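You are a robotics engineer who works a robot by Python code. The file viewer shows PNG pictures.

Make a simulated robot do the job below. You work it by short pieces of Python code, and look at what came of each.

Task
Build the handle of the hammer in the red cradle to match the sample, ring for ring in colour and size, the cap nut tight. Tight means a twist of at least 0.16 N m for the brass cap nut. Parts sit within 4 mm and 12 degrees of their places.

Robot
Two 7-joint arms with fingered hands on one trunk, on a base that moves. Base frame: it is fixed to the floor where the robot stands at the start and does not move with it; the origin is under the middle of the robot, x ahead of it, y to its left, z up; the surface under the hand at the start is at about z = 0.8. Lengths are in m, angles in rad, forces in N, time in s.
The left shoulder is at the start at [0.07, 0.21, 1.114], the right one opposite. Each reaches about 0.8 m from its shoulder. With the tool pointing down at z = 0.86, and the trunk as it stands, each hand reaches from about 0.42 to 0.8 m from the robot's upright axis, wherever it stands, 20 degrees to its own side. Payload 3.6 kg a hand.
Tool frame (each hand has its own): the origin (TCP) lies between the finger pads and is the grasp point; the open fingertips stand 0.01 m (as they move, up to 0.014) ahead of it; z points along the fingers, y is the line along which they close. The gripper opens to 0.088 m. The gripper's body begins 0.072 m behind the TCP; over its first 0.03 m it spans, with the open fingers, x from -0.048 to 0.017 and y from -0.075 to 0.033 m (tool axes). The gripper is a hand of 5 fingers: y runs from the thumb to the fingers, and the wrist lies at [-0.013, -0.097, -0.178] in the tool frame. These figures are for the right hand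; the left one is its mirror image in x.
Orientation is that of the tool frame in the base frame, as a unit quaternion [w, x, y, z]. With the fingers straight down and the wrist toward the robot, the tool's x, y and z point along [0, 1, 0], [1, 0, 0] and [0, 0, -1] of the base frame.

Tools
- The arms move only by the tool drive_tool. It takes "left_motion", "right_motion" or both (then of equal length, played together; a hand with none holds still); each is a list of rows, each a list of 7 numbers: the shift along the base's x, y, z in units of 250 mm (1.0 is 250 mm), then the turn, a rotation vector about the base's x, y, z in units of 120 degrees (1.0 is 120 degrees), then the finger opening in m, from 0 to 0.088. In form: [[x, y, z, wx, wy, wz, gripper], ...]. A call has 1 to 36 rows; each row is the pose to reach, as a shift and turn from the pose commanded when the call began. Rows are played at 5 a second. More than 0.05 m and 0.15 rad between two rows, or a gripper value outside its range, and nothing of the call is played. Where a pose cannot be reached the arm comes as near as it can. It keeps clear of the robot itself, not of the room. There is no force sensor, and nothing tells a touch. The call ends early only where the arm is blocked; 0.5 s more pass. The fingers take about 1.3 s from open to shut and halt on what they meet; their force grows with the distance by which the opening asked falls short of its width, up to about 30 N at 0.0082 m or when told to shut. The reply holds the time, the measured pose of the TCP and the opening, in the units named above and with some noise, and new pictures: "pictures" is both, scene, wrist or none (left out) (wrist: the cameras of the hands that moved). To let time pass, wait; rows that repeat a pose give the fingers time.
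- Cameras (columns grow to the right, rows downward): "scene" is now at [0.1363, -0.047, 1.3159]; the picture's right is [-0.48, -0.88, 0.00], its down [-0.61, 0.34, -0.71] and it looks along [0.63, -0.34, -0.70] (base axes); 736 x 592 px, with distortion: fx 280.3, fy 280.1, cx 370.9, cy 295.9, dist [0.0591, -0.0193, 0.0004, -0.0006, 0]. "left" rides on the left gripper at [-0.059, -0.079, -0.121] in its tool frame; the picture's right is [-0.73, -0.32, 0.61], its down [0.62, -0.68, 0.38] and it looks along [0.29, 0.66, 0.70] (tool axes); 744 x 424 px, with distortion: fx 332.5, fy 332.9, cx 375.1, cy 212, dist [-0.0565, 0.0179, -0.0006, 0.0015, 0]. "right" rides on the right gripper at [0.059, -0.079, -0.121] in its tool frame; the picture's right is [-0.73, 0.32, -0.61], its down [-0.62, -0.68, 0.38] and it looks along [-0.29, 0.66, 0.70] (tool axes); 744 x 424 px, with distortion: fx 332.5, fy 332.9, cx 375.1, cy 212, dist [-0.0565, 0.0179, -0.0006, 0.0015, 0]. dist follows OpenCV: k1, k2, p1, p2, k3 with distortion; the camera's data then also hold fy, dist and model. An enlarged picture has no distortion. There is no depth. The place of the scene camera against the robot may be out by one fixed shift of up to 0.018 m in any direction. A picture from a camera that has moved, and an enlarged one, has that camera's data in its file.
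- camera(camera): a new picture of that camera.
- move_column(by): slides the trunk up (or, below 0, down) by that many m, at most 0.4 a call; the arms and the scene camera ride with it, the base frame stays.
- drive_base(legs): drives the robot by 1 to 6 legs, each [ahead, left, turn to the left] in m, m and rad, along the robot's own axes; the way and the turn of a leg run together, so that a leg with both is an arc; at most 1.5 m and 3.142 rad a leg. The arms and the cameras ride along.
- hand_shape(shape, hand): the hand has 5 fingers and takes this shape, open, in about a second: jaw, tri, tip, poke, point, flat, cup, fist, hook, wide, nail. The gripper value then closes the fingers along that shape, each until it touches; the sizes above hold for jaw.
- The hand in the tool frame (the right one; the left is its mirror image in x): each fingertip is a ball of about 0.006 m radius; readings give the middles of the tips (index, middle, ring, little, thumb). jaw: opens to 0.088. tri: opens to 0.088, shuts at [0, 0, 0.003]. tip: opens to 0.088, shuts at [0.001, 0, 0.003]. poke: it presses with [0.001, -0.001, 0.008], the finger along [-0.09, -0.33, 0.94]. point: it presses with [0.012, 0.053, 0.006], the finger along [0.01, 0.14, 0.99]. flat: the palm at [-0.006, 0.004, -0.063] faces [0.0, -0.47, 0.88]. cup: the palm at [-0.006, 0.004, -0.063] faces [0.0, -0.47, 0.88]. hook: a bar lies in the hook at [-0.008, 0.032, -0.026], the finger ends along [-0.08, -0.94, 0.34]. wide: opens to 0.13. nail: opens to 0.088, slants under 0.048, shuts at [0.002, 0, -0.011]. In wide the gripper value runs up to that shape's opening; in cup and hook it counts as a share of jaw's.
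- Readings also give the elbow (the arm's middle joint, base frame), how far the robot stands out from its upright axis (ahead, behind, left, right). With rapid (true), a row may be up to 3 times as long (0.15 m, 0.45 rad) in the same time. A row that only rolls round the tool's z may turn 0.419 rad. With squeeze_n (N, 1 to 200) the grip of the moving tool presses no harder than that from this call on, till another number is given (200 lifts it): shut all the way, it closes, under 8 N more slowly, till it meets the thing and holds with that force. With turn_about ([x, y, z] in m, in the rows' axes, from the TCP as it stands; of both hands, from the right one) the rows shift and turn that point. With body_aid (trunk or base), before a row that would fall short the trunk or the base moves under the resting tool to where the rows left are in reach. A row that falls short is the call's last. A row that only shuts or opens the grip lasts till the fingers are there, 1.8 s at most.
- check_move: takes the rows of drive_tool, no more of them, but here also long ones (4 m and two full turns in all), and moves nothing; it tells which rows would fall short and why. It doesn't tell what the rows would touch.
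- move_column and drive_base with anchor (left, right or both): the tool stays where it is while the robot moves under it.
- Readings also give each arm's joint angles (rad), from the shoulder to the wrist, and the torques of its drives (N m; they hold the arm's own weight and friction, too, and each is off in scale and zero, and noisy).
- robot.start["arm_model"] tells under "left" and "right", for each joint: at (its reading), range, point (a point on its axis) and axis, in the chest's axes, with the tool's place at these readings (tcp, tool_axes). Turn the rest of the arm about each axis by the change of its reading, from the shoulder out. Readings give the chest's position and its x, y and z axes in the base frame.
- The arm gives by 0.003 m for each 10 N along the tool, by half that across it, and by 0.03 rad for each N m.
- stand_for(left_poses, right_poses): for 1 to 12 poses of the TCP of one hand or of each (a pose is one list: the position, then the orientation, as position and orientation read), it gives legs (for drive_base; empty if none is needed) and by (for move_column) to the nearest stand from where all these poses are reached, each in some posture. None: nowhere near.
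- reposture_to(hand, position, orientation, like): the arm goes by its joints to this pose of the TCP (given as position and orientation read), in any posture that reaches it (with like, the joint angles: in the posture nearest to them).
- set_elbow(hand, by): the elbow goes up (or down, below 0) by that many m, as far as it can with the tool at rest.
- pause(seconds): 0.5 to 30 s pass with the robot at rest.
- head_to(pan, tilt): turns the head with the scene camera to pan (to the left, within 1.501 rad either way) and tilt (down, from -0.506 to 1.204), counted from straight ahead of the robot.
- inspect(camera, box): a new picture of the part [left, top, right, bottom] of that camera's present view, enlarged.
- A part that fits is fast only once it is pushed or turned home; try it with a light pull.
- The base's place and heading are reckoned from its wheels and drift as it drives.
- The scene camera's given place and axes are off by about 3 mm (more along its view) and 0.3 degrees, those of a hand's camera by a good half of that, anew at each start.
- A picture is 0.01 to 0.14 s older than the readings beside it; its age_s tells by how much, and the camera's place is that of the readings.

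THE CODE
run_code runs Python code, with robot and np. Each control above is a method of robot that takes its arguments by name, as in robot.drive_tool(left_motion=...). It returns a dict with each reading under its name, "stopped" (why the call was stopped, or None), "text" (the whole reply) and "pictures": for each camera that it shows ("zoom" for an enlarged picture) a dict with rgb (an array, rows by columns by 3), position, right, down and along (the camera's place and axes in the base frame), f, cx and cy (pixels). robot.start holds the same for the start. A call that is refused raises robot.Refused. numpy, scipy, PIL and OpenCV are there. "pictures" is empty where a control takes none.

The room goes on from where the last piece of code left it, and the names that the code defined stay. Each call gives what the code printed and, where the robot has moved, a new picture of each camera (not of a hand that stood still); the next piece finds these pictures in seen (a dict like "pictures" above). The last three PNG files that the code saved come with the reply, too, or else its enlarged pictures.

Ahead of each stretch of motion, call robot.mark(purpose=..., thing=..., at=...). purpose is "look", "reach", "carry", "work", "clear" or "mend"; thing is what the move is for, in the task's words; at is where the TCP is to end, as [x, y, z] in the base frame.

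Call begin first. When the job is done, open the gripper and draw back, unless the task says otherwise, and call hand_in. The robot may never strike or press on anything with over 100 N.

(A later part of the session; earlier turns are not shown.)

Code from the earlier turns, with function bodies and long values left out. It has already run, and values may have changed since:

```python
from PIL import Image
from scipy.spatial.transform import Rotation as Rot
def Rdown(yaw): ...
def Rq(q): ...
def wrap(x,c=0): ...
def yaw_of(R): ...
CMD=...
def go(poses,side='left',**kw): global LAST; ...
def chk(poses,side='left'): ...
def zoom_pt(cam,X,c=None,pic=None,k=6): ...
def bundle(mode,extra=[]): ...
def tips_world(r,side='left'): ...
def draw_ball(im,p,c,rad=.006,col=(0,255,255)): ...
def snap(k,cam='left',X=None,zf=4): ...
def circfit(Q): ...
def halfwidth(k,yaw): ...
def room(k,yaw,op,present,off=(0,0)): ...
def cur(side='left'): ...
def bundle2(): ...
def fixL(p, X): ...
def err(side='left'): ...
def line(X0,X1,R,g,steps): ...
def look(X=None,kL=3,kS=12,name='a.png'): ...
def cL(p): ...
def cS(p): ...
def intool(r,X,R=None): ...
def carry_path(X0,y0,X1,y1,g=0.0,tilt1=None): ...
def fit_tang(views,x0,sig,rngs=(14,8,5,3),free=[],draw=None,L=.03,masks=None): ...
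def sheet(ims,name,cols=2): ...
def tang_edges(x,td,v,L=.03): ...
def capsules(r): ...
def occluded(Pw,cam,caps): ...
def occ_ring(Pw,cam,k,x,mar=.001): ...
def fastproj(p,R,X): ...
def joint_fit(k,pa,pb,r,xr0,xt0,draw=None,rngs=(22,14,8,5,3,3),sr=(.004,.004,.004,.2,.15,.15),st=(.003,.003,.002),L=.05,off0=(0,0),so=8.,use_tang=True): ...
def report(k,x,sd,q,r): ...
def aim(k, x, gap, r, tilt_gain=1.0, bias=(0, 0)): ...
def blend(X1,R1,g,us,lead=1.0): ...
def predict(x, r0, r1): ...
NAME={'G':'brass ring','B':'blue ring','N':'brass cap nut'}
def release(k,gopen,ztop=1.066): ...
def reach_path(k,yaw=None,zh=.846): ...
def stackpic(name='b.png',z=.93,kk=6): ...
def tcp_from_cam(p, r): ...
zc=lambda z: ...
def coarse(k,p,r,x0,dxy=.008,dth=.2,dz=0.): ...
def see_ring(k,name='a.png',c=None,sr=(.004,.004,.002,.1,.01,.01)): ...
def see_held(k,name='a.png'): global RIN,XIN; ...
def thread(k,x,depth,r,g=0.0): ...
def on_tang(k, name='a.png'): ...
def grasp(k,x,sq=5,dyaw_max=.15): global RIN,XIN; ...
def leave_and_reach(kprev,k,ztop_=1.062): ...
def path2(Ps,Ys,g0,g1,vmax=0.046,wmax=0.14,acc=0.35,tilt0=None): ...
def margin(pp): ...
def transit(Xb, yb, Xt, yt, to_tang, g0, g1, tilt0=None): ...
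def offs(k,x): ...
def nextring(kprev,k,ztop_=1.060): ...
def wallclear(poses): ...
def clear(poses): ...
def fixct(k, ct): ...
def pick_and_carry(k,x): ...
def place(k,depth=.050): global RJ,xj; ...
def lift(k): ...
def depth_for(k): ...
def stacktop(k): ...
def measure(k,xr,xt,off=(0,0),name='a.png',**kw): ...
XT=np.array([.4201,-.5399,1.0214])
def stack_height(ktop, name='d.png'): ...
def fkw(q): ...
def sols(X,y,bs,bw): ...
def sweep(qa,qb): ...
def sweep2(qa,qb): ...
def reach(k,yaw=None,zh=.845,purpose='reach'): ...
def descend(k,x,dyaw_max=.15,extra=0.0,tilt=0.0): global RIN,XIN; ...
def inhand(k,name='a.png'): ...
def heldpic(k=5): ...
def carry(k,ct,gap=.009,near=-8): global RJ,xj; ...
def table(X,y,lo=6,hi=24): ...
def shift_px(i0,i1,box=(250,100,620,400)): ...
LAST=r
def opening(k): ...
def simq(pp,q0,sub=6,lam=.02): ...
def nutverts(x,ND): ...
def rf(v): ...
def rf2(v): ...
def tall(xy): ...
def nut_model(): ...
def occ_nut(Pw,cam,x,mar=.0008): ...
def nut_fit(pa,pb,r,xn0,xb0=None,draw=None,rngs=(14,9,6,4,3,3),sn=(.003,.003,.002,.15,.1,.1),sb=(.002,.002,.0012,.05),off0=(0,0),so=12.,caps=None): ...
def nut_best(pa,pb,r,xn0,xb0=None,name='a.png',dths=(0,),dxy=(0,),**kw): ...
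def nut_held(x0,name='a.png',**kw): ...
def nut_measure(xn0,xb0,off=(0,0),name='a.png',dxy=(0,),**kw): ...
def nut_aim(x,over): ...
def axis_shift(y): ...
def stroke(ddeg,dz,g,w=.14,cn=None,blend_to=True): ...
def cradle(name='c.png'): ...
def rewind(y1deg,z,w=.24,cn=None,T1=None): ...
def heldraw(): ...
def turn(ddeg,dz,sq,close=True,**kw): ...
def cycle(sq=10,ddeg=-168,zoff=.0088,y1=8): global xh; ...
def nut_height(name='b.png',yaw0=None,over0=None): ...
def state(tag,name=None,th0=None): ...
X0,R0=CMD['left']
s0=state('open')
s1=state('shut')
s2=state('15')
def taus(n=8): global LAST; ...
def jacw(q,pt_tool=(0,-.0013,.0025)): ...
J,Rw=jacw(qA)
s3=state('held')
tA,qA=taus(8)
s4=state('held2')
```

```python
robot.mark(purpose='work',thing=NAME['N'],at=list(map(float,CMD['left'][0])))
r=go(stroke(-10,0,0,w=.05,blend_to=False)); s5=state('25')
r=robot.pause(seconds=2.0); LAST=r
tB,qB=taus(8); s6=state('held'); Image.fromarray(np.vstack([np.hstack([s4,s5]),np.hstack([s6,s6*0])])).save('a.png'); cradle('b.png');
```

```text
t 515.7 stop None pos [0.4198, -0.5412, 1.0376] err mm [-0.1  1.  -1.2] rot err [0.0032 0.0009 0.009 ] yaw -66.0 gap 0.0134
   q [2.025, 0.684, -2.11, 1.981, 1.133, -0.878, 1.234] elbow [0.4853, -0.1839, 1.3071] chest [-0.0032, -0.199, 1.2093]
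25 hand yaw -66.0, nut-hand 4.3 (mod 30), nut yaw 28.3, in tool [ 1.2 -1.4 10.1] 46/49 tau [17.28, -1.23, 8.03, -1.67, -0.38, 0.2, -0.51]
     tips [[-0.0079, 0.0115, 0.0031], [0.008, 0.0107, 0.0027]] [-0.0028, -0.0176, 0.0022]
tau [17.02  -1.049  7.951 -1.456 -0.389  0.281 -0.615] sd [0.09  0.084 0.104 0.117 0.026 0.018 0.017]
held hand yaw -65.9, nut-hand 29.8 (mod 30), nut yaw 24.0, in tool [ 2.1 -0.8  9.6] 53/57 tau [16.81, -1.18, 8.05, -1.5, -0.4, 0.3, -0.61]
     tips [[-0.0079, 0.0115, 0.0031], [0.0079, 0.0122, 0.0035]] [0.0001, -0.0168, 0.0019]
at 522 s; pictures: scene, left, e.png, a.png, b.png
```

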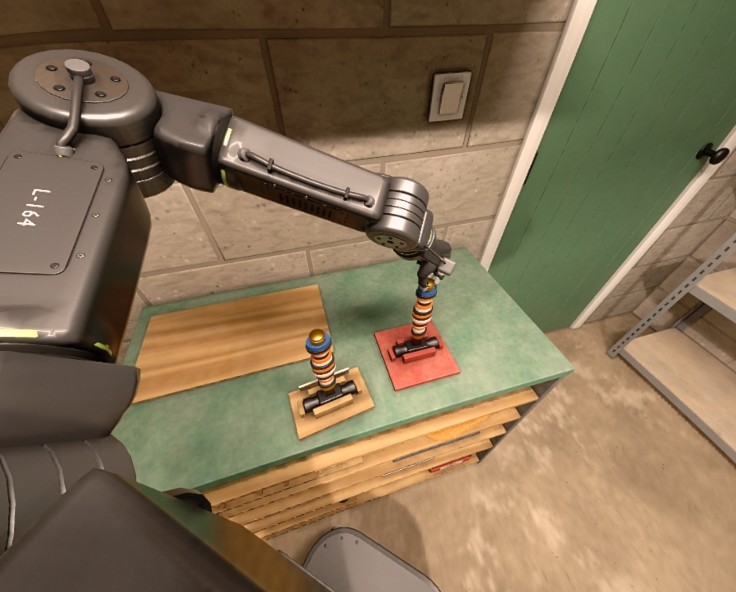

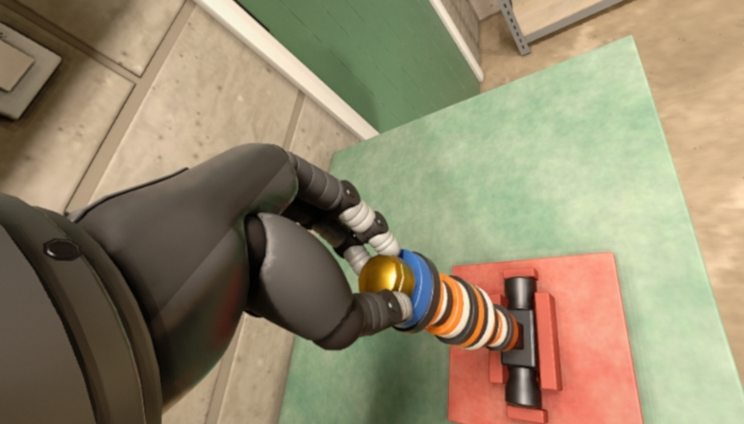

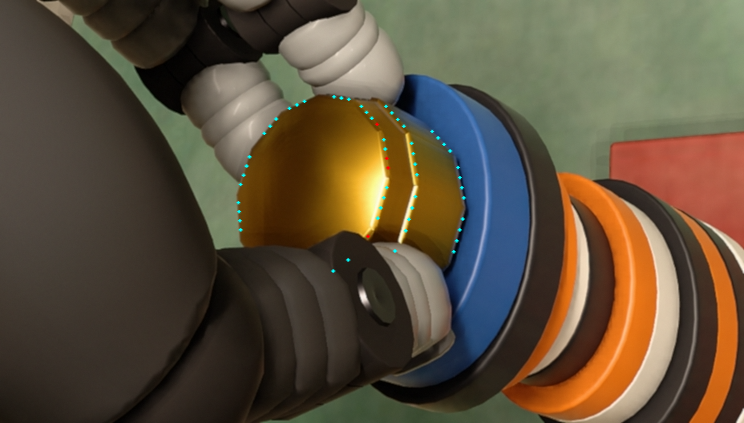

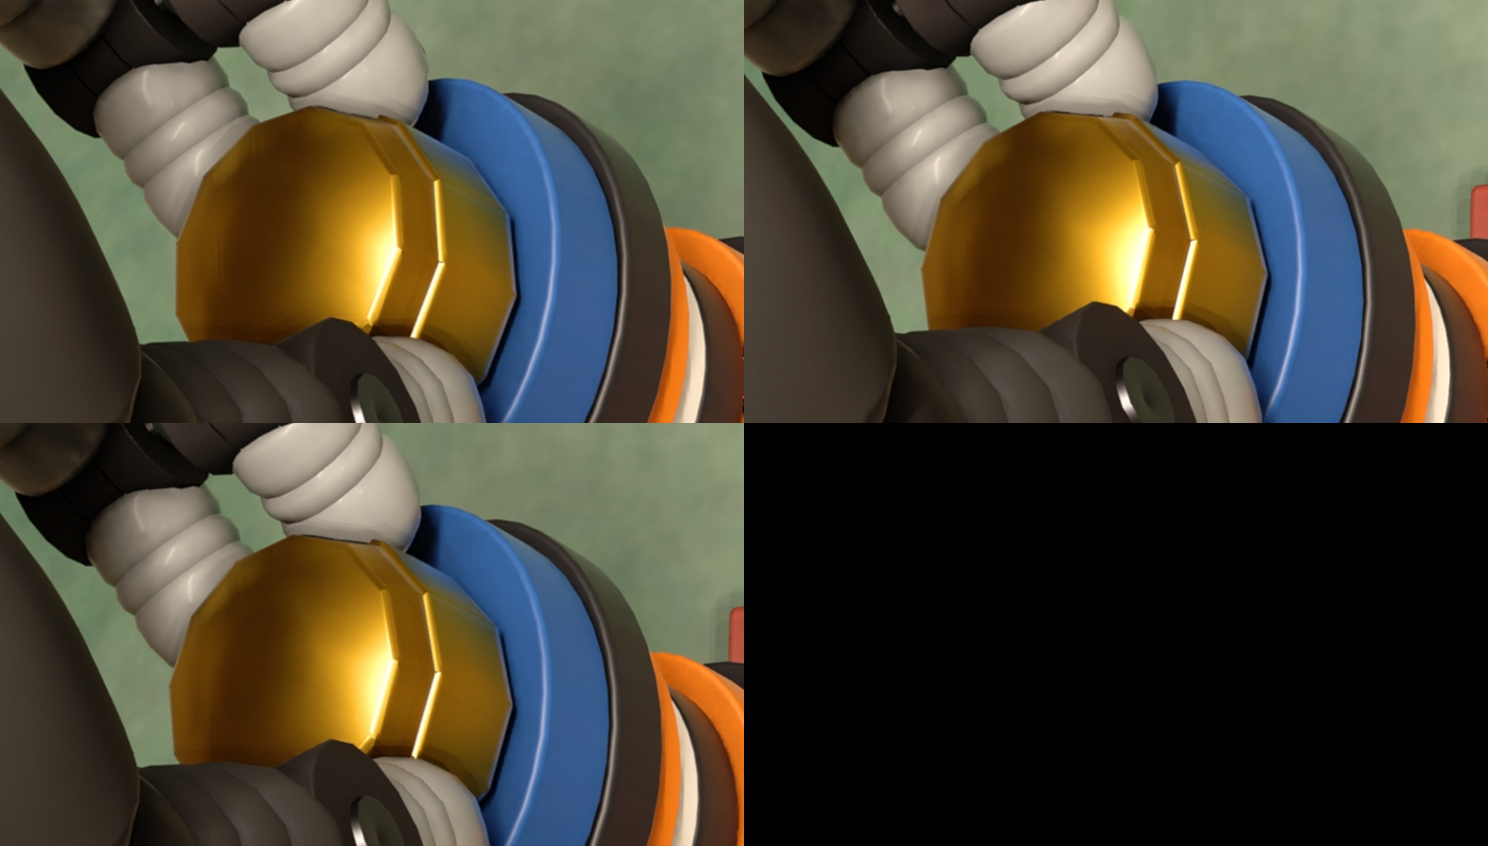

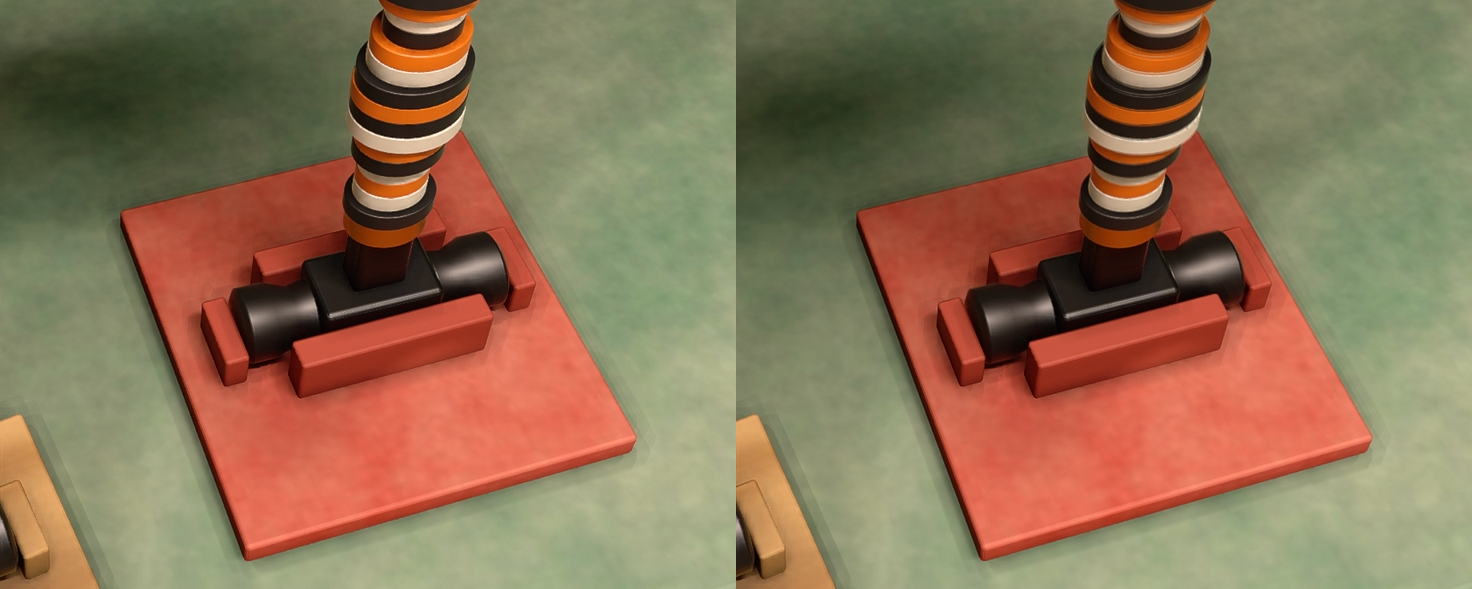

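```python
X0,R0=CMD['left']; robot.mark(purpose='clear',thing=NAME['N'],at=[*map(float,X0[:2]),1.10])
r=go([(X0,R0,.042)]); t0,q0_=taus(6); s7=state('open')
J,Rw=jacw(qB); A=np.r_[Rw.T@J[:3],Rw.T@J[3:]].T; d=tB-t0; sg=np.array([.5,.5,.3,.3,.1,.1,.035]); pr=np.array([5,5,8,.08,.08,1.])
H=A.T@(A/sg[:,None]**2)+np.diag(1/pr**2); w=np.linalg.solve(H,A.T@(d/sg**2)); print('dtau',d.round(2),'wrench',w.round(3),'sd',np.sqrt(np.diag(np.linalg.inv(H))).round(3))
Image.fromarray(np.hstack([s6,s7])).save('a.png')
```

```text
t 524.1 stop None pos [0.4189, -0.5428, 1.0398] err mm [-1.  -0.6  1. ] rot err [0.0052 0.0012 0.0027] yaw -66.3 gap 0.0423
   q [2.025, 0.684, -2.108, 1.977, 1.138, -0.876, 1.225] elbow [0.4853, -0.1839, 1.3071] chest [-0.0033, -0.1985, 1.2093]
tau [14.895 -1.47   6.747 -0.743  0.123  0.233 -0.355] sd [0.047 0.129 0.065 0.086 0.011 0.022 0.013]
open hand yaw -66.3, nut-hand 0.5 (mod 30), nut yaw 24.2, in tool [ 0.6 -2.7  9.6] 82/92 tau [14.92, -1.54, 6.67, -0.9, 0.12, 0.27, -0.36]
     tips [[-0.0081, 0.0266, 0.0031], [0.0067, 0.0274, 0.0033]] [0.0005, -0.0277, 0.0028]
dtau [ 2.13  0.42  1.2  -0.71 -0.51  0.05 -0.26] wrench [ 1.588  0.315 -4.083  0.001  0.004  0.3  ] sd [0.538 0.9   0.918 0.078 0.075 0.061]
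at 527 s; pictures: scene, left, e.png, a.png
```

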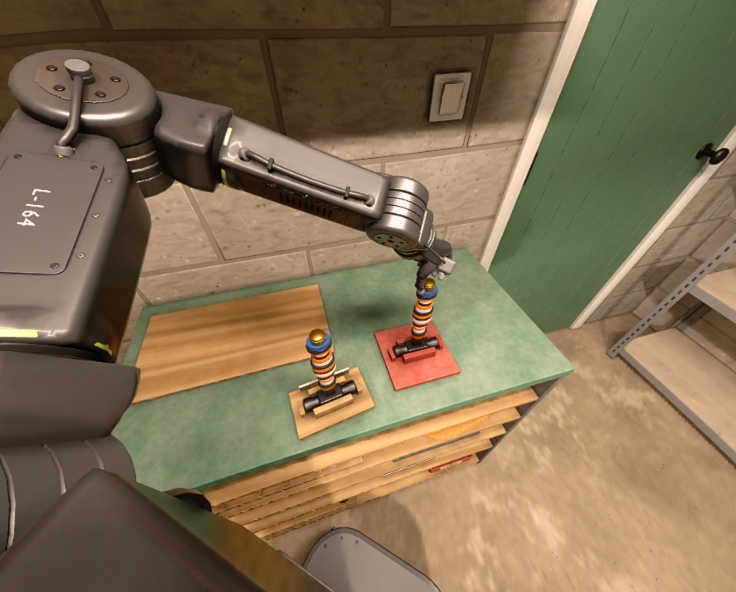

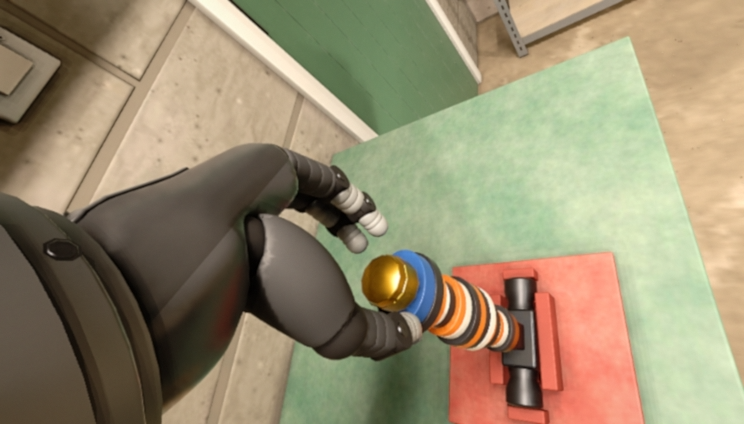

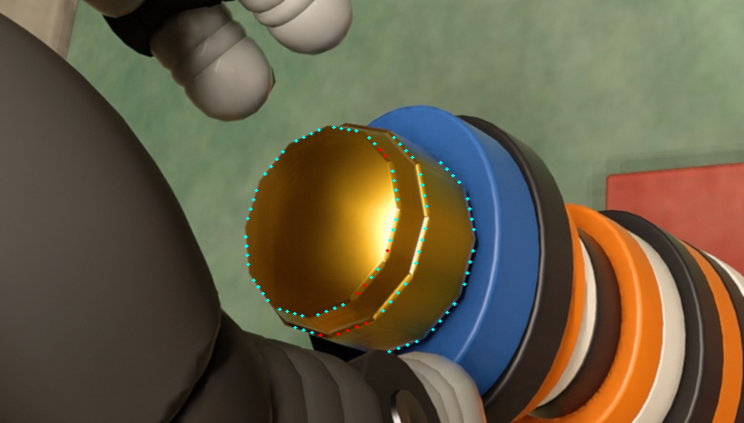

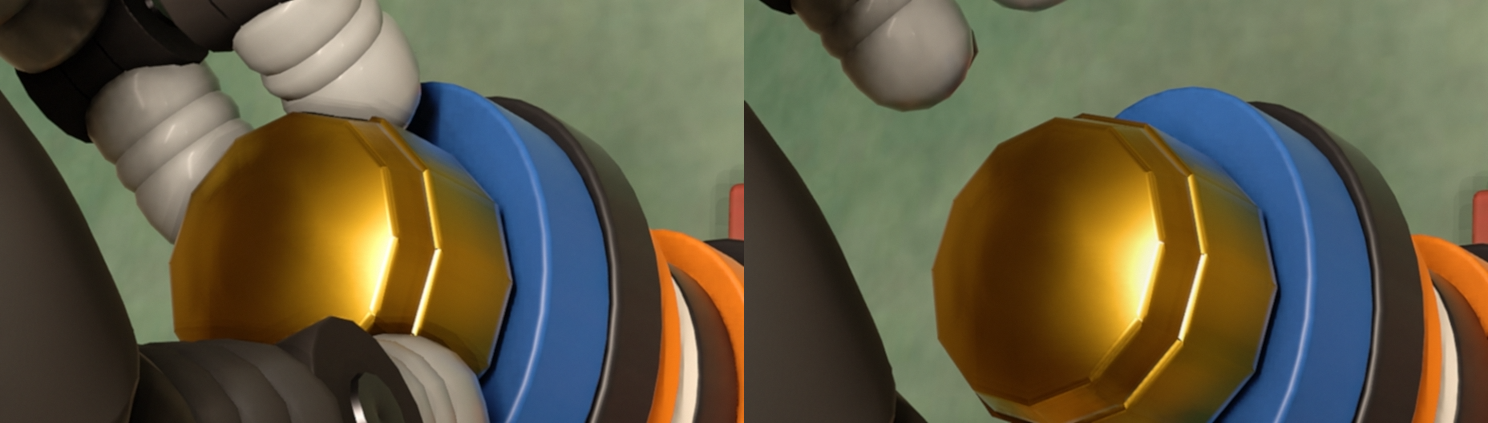

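```python
X0,R0=CMD['left']; y0=wrap(yaw_of(R0),-1.2); tl=Rot.from_matrix(Rdown(y0).T@R0).as_rotvec(); X1=X0+[.05,.06,.095]
pp=path2([X0,X0+[0,0,.06],X0+[.005,.005,.085],X1],[y0]*4,.042,.07,vmax=.035,tilt0=tl)
Q=simq(pp,LAST['left_joint angles']); print(len(pp),chk(pp),fkw(Q)[2][:,3].round(3)[[0,-1]],clear(pp[3:]))
robot.mark(purpose='clear',thing=NAME['N'],at=list(map(float,X1)))
r=go(pp)
ps=robot.camera(camera='scene')['pictures']['scene']; A=tall(np.array([.387,-.3155])); Bq=tall(XT[:2])
Image.fromarray(np.vstack([np.hstack([A[0]['rgb'][:,120:620],Bq[0]['rgb'][:,120:620]]),np.hstack([A[1]['rgb'][:,120:620],Bq[1]['rgb'][:,120:620]])])).save('a.png')
xh=nut_height('b.png',yaw0=np.radians(24),over0=.0008); cradle('c.png');
```

```text
7 every row is in reach [[ 0.486 -0.176  1.309]
 [ 0.487 -0.094  1.326]] [0.136 0.071]
t 529.0 stop None pos [0.4697, -0.4828, 1.1336] err mm [-0.2 -0.6 -0.2] rot err [-0.002  -0.0004  0.0027] yaw -66.3 gap 0.0704
   q [2.25, 0.922, -2.065, 1.979, 1.503, -0.995, 0.813] elbow [0.4845, -0.0974, 1.3276] chest [-0.0032, -0.1972, 1.2096]
scene: nut over B 1.43 mm, nut yaw 22.7 (mod 30: 22.7), B yaw 83.2 ['91/96', '71/83'] [1.9 7.9]
at 529 s; pictures: scene, left, a.png, b.png, c.png
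```

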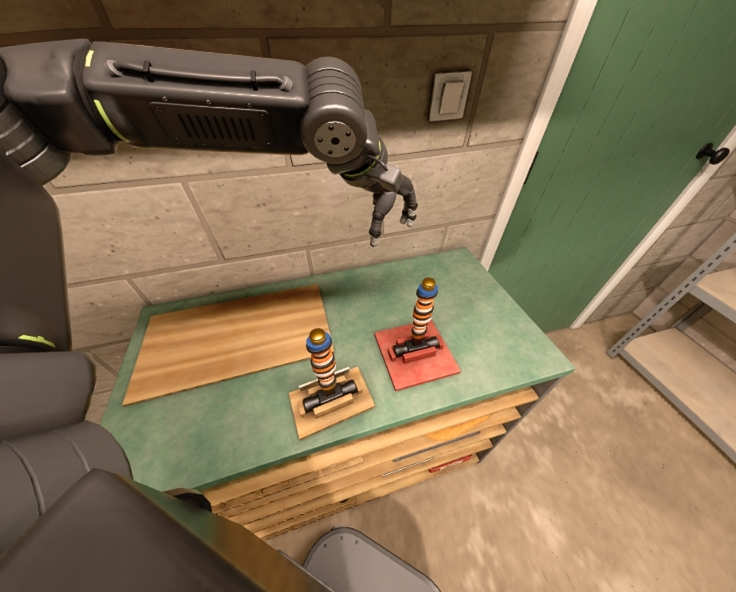

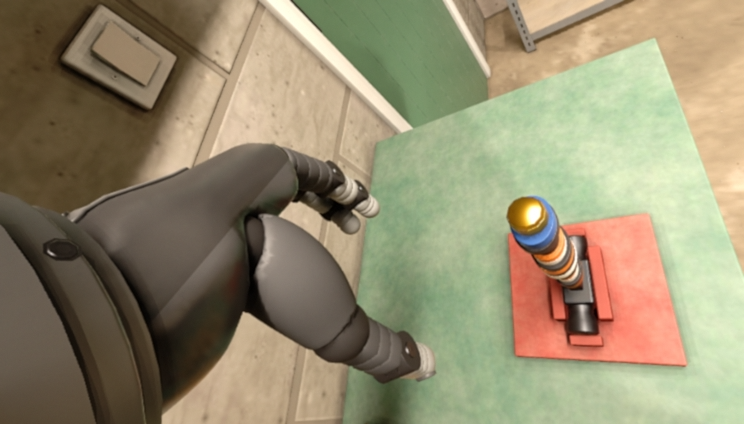

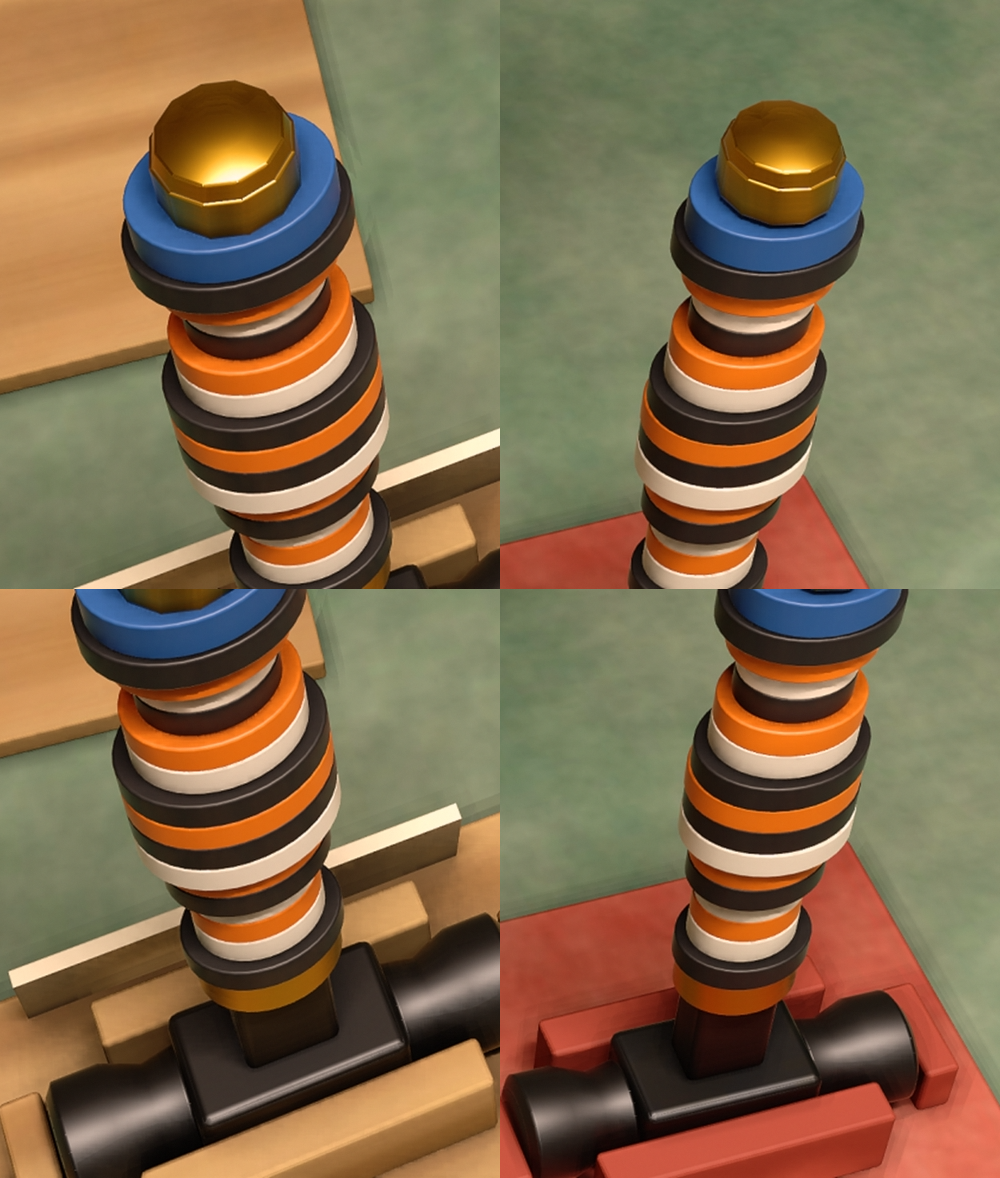

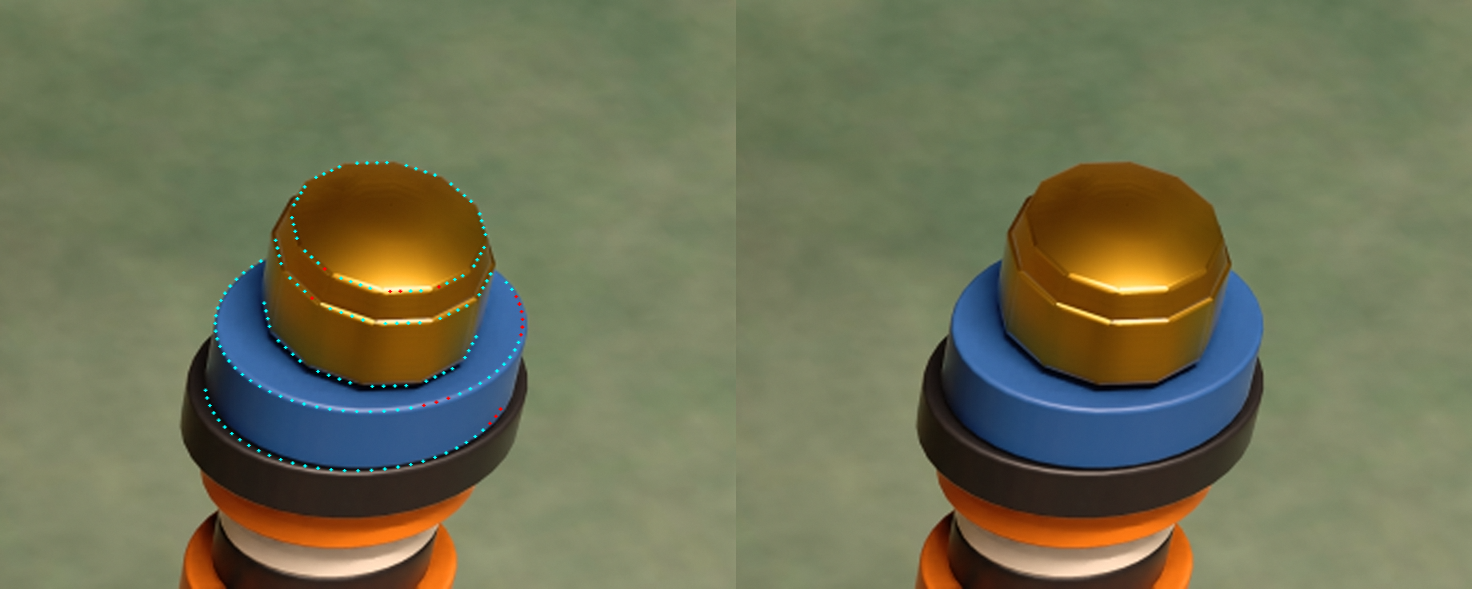

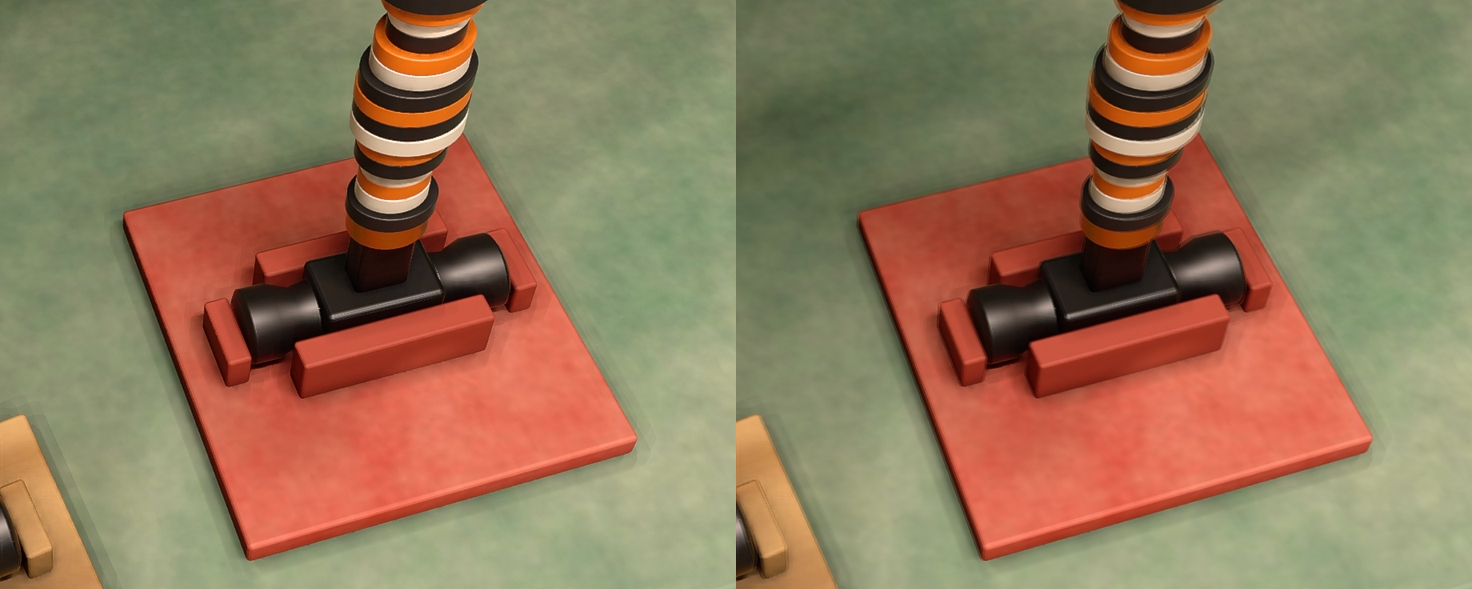

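Request:
hand_in()

```text
Handed in.
```

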